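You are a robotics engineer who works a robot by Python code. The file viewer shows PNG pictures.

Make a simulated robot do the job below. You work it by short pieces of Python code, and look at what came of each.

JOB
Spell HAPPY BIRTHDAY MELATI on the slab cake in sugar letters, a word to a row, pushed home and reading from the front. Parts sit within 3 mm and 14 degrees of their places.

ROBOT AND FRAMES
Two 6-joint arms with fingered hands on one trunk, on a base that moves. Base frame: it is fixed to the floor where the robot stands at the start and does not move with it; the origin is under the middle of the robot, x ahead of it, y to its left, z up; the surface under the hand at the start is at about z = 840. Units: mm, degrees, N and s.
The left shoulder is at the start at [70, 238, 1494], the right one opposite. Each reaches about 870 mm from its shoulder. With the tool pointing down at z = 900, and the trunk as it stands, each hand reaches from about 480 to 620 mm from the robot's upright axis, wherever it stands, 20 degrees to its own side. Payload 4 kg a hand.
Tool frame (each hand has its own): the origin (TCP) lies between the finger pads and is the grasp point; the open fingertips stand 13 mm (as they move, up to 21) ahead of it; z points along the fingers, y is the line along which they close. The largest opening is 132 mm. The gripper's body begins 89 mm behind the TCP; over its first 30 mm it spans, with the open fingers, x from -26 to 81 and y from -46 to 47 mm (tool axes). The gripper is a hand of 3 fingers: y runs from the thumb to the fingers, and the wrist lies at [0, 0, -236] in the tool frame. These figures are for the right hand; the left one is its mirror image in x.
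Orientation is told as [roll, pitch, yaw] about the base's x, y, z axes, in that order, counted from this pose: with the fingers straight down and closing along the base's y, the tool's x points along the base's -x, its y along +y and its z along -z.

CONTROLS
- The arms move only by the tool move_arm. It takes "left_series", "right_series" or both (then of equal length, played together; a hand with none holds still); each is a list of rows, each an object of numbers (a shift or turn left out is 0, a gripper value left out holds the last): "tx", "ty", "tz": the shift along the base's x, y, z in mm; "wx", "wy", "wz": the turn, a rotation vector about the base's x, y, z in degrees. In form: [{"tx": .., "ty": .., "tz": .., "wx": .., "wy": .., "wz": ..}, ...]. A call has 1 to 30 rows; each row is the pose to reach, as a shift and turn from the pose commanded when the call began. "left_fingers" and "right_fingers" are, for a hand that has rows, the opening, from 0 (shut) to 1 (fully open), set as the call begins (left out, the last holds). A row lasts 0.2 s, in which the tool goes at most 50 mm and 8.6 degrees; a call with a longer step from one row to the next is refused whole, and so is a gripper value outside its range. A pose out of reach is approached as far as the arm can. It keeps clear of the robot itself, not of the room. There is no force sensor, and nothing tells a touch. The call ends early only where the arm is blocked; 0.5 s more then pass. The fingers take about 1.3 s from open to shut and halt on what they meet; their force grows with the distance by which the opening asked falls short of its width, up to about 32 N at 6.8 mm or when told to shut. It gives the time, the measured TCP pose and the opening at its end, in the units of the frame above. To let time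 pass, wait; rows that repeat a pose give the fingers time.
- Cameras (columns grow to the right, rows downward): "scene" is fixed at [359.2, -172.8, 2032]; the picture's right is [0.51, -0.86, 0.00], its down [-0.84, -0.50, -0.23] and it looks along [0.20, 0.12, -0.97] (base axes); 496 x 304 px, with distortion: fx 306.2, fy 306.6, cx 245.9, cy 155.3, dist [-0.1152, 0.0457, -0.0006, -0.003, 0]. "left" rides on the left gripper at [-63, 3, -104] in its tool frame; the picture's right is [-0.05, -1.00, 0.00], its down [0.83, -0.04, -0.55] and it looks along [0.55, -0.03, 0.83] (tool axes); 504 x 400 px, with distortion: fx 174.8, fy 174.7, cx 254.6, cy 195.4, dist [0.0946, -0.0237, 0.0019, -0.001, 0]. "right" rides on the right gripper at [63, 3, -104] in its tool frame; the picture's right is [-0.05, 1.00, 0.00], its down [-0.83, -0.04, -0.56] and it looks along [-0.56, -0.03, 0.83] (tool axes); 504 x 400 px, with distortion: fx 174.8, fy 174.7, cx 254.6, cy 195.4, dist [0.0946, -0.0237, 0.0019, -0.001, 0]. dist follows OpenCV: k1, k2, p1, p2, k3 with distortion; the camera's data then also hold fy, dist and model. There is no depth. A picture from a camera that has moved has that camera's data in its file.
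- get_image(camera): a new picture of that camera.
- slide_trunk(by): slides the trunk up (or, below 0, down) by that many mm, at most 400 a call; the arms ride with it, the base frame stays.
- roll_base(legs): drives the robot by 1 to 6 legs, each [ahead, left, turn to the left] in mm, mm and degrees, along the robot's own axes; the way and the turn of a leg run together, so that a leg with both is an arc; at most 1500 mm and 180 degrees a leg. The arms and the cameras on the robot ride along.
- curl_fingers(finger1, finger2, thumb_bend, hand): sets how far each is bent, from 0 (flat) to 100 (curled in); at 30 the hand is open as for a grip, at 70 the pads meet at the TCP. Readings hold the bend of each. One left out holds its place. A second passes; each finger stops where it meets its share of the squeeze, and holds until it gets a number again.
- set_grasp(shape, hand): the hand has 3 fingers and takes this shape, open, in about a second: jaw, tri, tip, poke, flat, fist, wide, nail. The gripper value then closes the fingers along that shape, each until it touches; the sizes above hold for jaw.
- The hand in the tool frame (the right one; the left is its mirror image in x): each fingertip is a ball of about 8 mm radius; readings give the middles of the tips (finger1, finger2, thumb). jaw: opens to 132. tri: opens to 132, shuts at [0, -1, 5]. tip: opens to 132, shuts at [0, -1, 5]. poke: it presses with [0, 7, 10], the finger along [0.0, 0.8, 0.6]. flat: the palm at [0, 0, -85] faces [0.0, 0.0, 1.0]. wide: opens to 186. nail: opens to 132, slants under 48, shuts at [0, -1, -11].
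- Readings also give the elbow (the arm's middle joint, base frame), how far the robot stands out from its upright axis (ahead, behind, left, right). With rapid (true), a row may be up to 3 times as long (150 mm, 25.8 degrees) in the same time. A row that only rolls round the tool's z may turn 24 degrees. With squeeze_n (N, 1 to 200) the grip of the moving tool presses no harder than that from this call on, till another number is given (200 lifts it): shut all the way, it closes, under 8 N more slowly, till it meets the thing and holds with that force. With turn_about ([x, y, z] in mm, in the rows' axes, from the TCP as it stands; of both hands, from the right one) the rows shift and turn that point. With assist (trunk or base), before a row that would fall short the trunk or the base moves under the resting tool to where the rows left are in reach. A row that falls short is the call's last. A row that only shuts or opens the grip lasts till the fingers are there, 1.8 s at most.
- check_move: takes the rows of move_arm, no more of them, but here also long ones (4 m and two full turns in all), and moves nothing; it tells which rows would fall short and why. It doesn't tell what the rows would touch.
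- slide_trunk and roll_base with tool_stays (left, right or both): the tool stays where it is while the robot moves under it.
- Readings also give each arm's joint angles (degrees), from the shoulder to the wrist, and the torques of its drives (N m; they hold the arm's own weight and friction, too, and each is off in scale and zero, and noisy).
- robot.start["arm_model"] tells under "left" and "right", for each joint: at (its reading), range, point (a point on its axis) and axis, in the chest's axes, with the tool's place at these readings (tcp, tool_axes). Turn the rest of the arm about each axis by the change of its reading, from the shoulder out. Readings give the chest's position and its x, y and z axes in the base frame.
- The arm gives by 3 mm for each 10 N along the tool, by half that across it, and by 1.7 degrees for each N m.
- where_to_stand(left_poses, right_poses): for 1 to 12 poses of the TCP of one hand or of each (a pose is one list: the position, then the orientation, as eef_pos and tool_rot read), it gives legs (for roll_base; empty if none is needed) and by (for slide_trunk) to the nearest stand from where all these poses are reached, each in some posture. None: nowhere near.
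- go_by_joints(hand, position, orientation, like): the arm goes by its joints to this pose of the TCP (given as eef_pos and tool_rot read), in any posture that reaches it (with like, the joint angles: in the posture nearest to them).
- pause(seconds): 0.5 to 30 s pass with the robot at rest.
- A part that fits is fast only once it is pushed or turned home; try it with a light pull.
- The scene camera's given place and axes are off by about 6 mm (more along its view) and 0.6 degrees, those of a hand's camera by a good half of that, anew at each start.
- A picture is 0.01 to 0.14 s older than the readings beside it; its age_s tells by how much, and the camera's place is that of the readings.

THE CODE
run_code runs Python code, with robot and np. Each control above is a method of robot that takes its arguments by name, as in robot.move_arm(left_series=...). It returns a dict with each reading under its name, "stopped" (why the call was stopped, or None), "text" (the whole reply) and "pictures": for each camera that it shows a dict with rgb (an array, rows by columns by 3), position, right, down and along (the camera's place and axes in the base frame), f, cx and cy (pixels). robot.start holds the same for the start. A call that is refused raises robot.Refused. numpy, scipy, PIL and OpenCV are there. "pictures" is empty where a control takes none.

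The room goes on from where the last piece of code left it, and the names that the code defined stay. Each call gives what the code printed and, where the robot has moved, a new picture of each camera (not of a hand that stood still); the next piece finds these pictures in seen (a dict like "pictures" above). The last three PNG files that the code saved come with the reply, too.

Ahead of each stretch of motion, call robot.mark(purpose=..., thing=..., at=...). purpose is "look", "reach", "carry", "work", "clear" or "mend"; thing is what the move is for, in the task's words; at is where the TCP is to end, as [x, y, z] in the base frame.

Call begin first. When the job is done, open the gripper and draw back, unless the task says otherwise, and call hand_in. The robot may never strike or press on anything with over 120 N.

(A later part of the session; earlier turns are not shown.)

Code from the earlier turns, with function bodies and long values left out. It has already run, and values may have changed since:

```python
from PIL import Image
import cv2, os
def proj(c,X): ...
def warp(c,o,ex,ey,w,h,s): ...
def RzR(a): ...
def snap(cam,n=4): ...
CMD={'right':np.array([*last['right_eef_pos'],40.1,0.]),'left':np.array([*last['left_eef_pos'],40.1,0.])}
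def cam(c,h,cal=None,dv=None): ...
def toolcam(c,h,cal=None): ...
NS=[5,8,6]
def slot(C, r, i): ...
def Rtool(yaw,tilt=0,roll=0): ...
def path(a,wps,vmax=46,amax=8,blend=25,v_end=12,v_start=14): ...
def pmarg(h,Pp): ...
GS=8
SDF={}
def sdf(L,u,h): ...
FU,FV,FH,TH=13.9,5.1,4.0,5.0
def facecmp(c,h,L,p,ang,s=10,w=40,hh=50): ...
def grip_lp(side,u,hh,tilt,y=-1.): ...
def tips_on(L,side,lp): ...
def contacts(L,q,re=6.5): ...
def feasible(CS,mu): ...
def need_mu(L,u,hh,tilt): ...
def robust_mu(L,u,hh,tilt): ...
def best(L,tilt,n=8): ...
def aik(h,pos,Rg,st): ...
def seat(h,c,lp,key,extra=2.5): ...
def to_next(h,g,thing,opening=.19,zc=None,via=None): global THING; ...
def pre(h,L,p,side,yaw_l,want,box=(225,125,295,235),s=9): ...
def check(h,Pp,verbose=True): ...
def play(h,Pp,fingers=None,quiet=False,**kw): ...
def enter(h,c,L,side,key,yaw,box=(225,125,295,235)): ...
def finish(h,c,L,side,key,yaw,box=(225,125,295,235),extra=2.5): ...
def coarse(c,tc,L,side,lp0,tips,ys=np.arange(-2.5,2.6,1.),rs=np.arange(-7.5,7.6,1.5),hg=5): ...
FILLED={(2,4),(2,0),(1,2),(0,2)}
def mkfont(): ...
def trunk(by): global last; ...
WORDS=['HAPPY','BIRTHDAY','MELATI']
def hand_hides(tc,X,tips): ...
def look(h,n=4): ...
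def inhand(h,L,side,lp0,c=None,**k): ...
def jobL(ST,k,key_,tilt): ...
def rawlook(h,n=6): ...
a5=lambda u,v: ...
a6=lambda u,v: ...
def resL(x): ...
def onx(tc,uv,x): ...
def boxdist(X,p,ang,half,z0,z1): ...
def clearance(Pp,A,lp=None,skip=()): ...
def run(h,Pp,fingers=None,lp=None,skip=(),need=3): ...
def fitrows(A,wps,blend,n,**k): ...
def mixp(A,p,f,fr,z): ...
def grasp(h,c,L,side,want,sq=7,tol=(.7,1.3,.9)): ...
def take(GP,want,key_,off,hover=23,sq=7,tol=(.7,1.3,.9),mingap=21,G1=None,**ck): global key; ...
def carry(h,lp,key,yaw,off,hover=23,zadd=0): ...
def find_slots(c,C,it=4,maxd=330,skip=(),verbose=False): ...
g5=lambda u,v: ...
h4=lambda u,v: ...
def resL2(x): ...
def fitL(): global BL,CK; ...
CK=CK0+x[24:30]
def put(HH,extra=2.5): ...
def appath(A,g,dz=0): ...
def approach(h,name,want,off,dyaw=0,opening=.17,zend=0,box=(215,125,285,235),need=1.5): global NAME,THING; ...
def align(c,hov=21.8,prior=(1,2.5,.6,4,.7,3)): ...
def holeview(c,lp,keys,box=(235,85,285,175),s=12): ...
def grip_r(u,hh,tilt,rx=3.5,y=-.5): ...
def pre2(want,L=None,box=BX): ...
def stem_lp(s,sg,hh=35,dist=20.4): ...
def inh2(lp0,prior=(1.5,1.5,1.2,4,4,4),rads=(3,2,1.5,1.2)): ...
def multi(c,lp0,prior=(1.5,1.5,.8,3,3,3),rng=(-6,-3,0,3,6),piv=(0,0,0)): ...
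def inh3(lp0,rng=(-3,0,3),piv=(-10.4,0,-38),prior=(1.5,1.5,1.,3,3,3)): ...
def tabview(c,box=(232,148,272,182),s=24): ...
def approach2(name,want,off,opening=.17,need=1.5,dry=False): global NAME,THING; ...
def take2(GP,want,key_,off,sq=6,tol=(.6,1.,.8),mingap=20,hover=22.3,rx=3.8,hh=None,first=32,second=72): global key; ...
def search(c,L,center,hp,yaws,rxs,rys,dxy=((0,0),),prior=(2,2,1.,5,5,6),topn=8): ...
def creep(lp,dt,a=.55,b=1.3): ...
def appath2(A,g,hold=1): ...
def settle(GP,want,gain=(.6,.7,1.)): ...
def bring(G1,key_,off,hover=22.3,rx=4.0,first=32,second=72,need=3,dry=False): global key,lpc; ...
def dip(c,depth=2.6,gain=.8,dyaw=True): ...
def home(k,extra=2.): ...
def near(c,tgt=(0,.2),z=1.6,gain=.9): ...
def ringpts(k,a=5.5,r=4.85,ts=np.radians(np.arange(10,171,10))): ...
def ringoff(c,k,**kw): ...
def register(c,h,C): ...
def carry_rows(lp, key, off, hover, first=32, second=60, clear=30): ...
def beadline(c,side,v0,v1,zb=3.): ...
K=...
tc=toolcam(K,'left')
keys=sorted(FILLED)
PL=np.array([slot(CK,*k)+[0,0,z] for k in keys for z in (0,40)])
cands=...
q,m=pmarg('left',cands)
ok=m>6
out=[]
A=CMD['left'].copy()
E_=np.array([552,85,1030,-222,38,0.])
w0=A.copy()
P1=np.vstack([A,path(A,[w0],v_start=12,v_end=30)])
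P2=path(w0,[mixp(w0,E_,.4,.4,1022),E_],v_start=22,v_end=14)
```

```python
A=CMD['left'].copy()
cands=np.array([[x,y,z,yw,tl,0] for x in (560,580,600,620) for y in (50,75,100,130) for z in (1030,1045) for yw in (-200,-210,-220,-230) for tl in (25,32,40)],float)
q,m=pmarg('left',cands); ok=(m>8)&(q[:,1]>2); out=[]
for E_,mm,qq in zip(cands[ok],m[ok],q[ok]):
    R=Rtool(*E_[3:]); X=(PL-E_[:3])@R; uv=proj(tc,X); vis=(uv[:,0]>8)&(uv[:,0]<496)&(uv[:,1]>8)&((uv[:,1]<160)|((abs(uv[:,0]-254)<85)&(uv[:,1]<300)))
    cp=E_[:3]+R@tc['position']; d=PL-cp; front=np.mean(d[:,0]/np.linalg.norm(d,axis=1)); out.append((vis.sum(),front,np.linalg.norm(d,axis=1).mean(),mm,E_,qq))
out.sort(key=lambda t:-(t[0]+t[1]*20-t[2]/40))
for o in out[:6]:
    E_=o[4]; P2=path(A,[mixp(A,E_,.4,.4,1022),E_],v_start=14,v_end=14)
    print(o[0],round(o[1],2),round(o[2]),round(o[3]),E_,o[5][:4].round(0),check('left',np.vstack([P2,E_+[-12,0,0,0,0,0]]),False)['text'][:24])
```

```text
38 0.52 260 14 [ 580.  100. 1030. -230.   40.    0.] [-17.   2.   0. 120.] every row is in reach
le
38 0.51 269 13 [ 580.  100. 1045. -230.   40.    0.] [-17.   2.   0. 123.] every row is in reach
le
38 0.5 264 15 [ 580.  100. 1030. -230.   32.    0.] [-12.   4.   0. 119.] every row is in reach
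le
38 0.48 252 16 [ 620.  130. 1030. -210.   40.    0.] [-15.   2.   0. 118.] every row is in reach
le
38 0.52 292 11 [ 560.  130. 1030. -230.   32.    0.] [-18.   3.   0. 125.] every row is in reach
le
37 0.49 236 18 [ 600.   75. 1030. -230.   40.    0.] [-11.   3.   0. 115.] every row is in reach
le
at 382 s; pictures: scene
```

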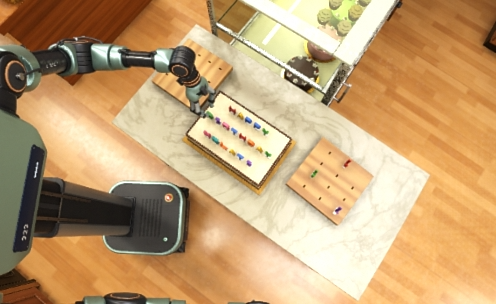

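```python
E_=np.array([580,100,1045,-230,40,0.]); P2=path(A,[mixp(A,E_,.4,.4,1026),E_],v_start=14,v_end=14)
robot.mark(purpose='clear',thing='sugar letter B',at=E_[:3].tolist())
run('left',P2,1.0,need=10)
FV_=look('left',10); Image.fromarray(cv2.resize(FV_['rgb'][70:260,130:390],None,fx=6,fy=6,interpolation=cv2.INTER_CUBIC)).save('a.png')
sc=snap('scene',8); Image.fromarray(cv2.resize(sc['rgb'][25:240,130:400],None,fx=5,fy=5,interpolation=cv2.INTER_CUBIC)).save('b.png')
```

```text
rows 10 clear [(22.0, (1, 0)), (32.0, (1, 1))] margin 12.0 q2 2.0 q7 -118.0
t=384.6 n=10 cmd=[ 580.  100. 1045. -230.   40.    0.] err=[-2.6 -0.8  1.5] rot=[-0.13 -0.01  0.04] w=131.6 chestz=1484.0 stop=None
at 385 s; pictures: scene, left, a.png, b.png
```

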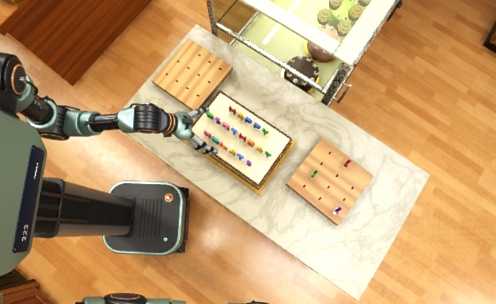

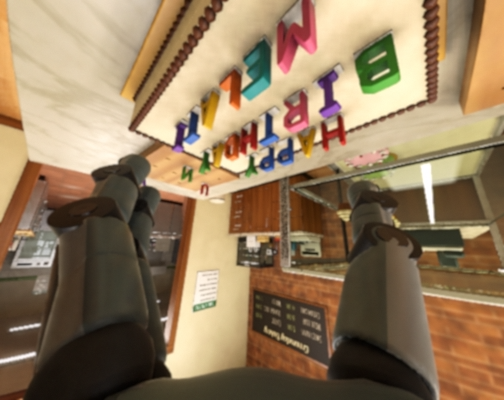

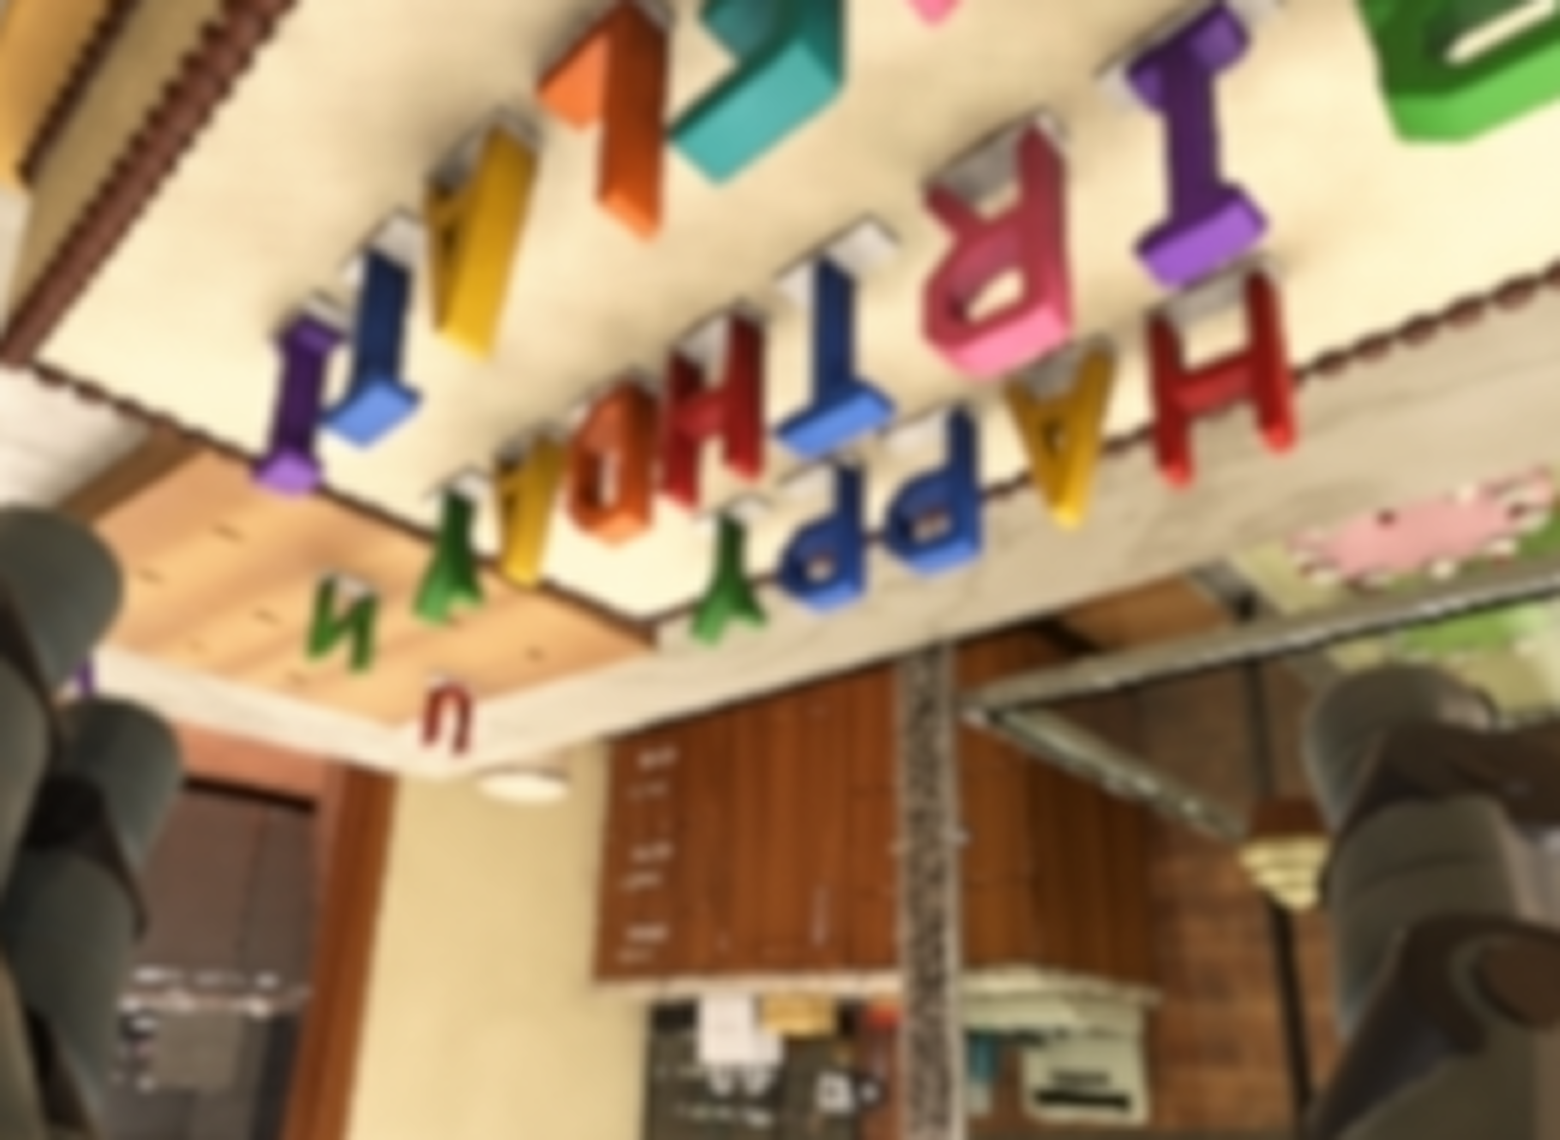

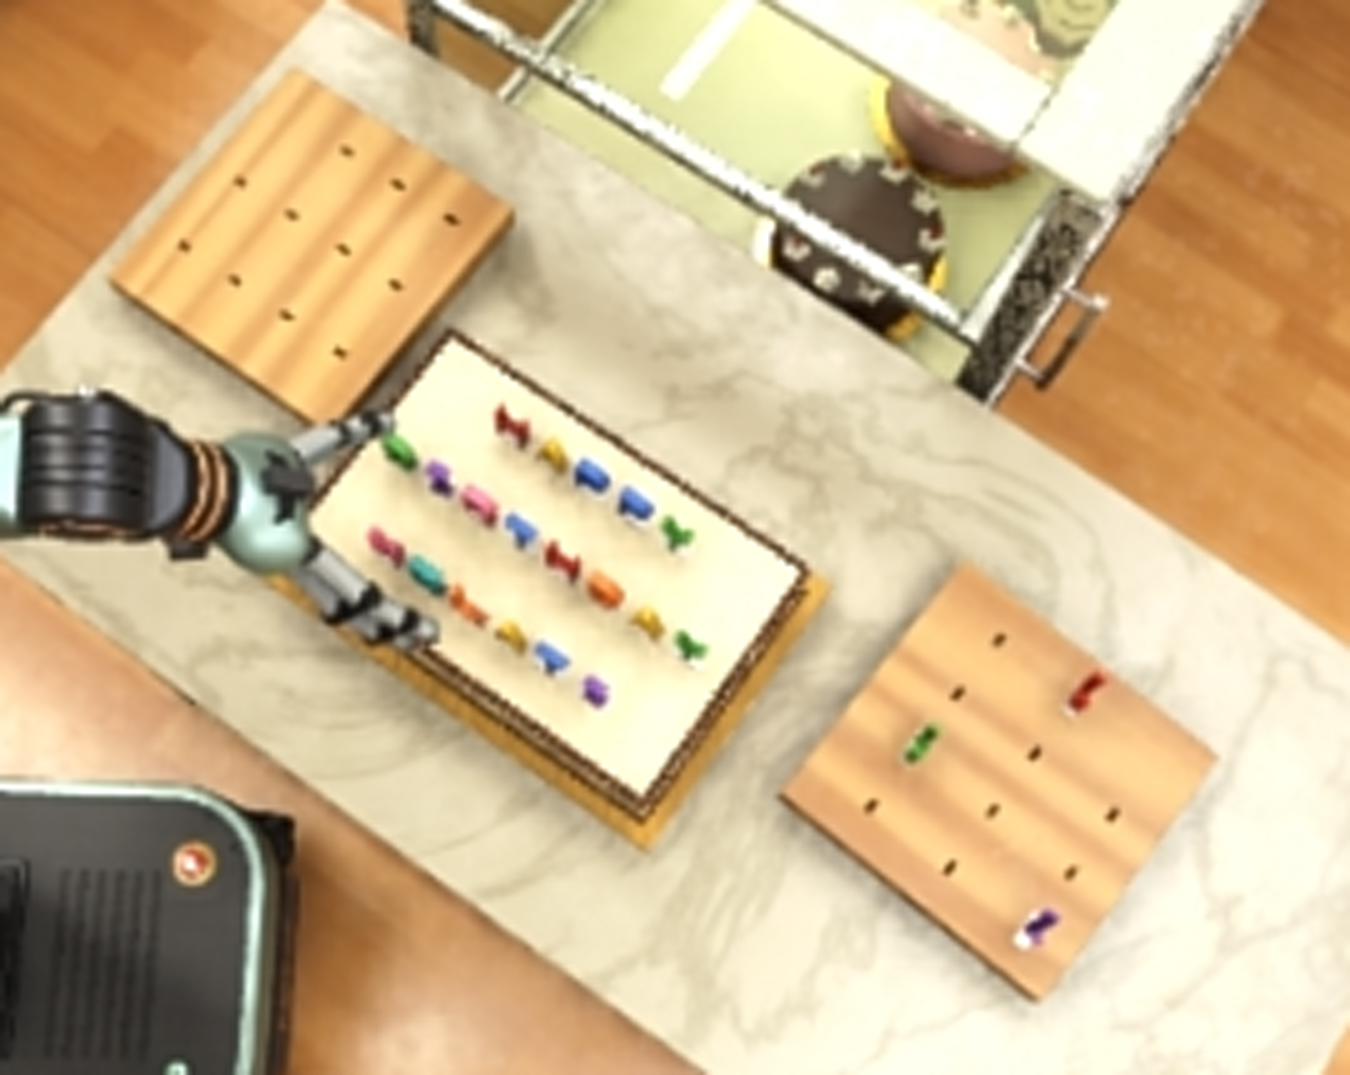

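```python
cc=cam(FV_,'left',dv=np.r_[0,.5,.8,0,0,0]); RK=RzR(CK[2]); rows=[]; s=5; W=320; Hh=56
for r_ in range(3):
    mid=(slot(CK,r_,0)+slot(CK,r_,NS[r_]-1))/2; ex=-RK[:,1]; o=mid-RK[:,0]*TH-ex*W/2+[0,0,Hh-6]
    im=np.ascontiguousarray(warp(cc,o,ex,np.array([0,0,-1.]),W,Hh,s))
    for i in range(NS[r_]):
        L=WORDS[r_][i]; sdf(L,[0],[0]); cs,_=cv2.findContours((SDF[L]<0).astype(np.uint8),cv2.RETR_LIST,cv2.CHAIN_APPROX_NONE); u0=(slot(CK,r_,i)-o)@ex
        for kk in cs:
            for u,z in kk[::8,0,:]/GS-[20,5]: cv2.circle(im,(int((u0+u)*s),int((Hh-6-z)*s)),1,(0,255,255),-1)
    cv2.line(im,(0,int((Hh-6)*s)),(W*s,int((Hh-6)*s)),(255,0,255),1); rows.append(im)
Image.fromarray(np.vstack(rows)).save('a.png')
Image.fromarray(cv2.resize(FV_['rgb'][0:200,150:440][::-1,::-1],None,fx=5,fy=5,interpolation=cv2.INTER_CUBIC)).save('b.png')
```

```text
at 385 s; pictures: a.png, b.png
```

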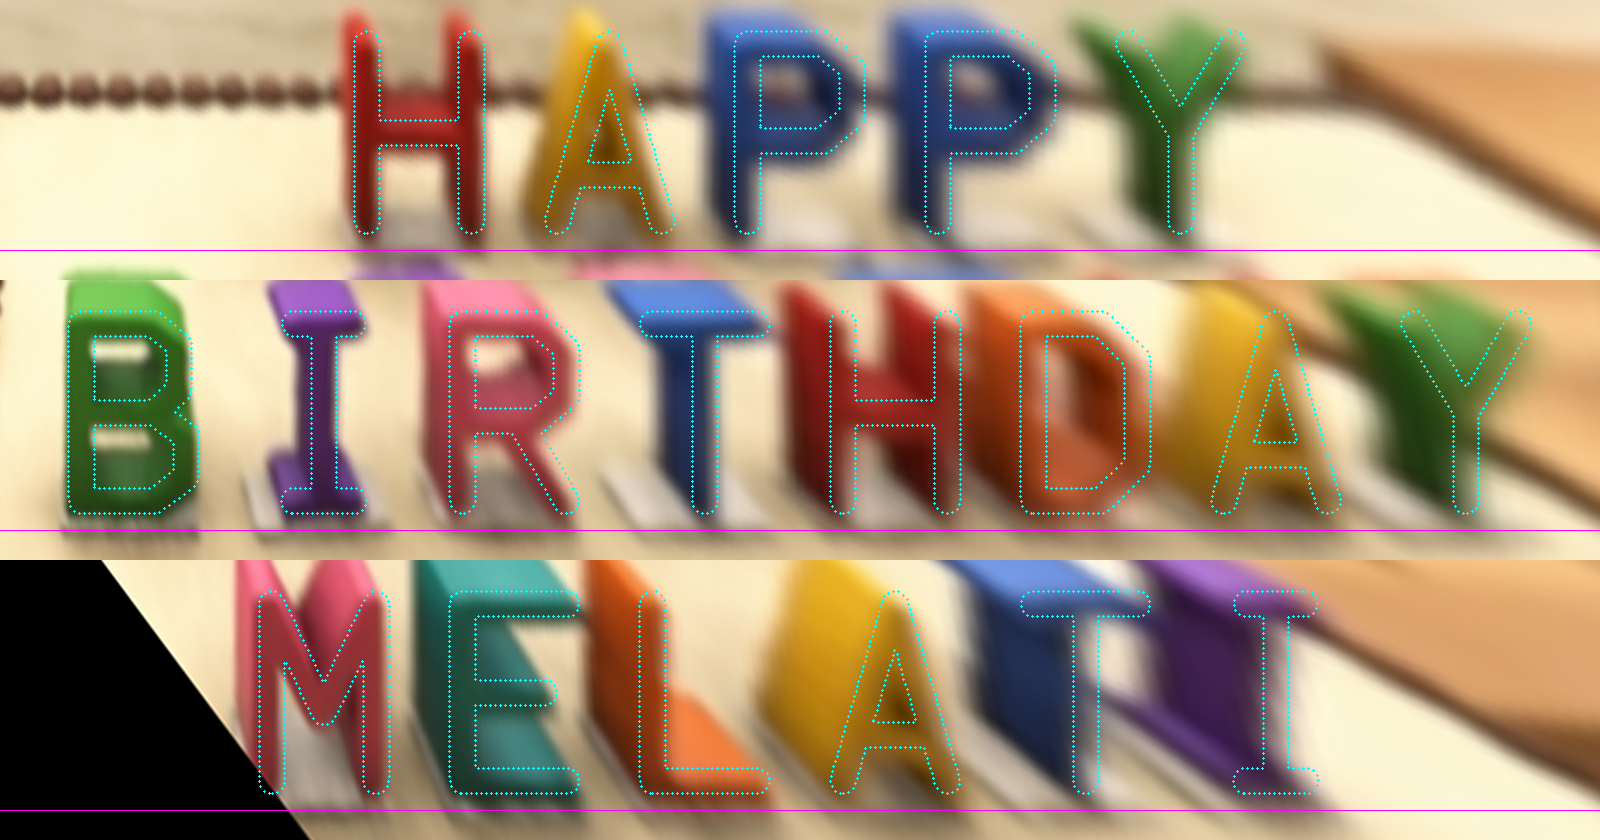

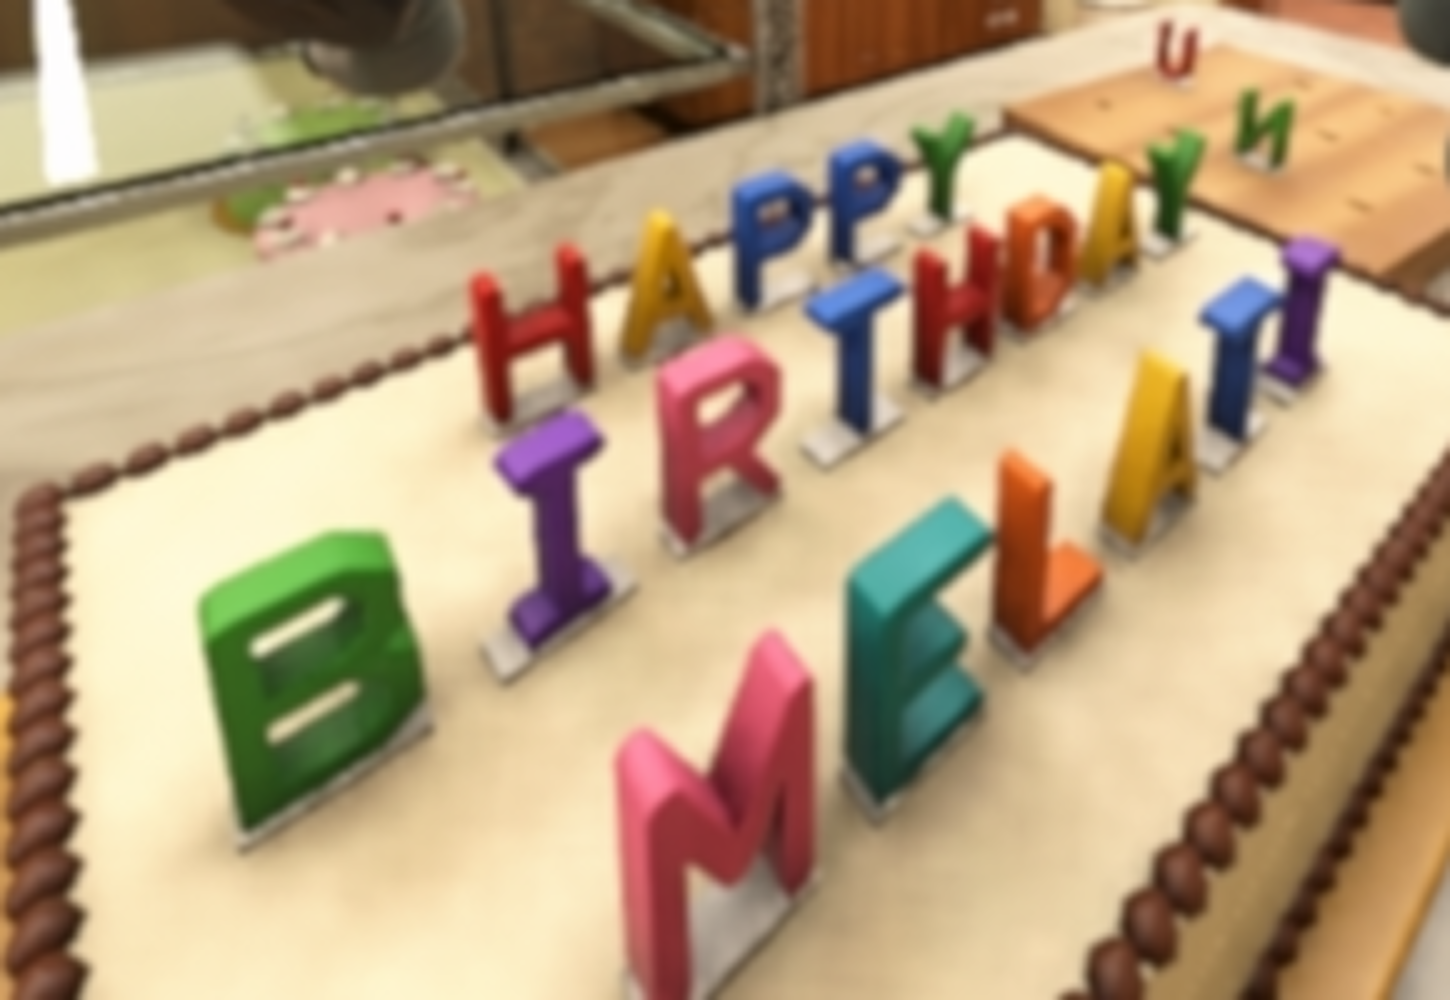

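Request:
hand_in()

```text
Handed in.
```

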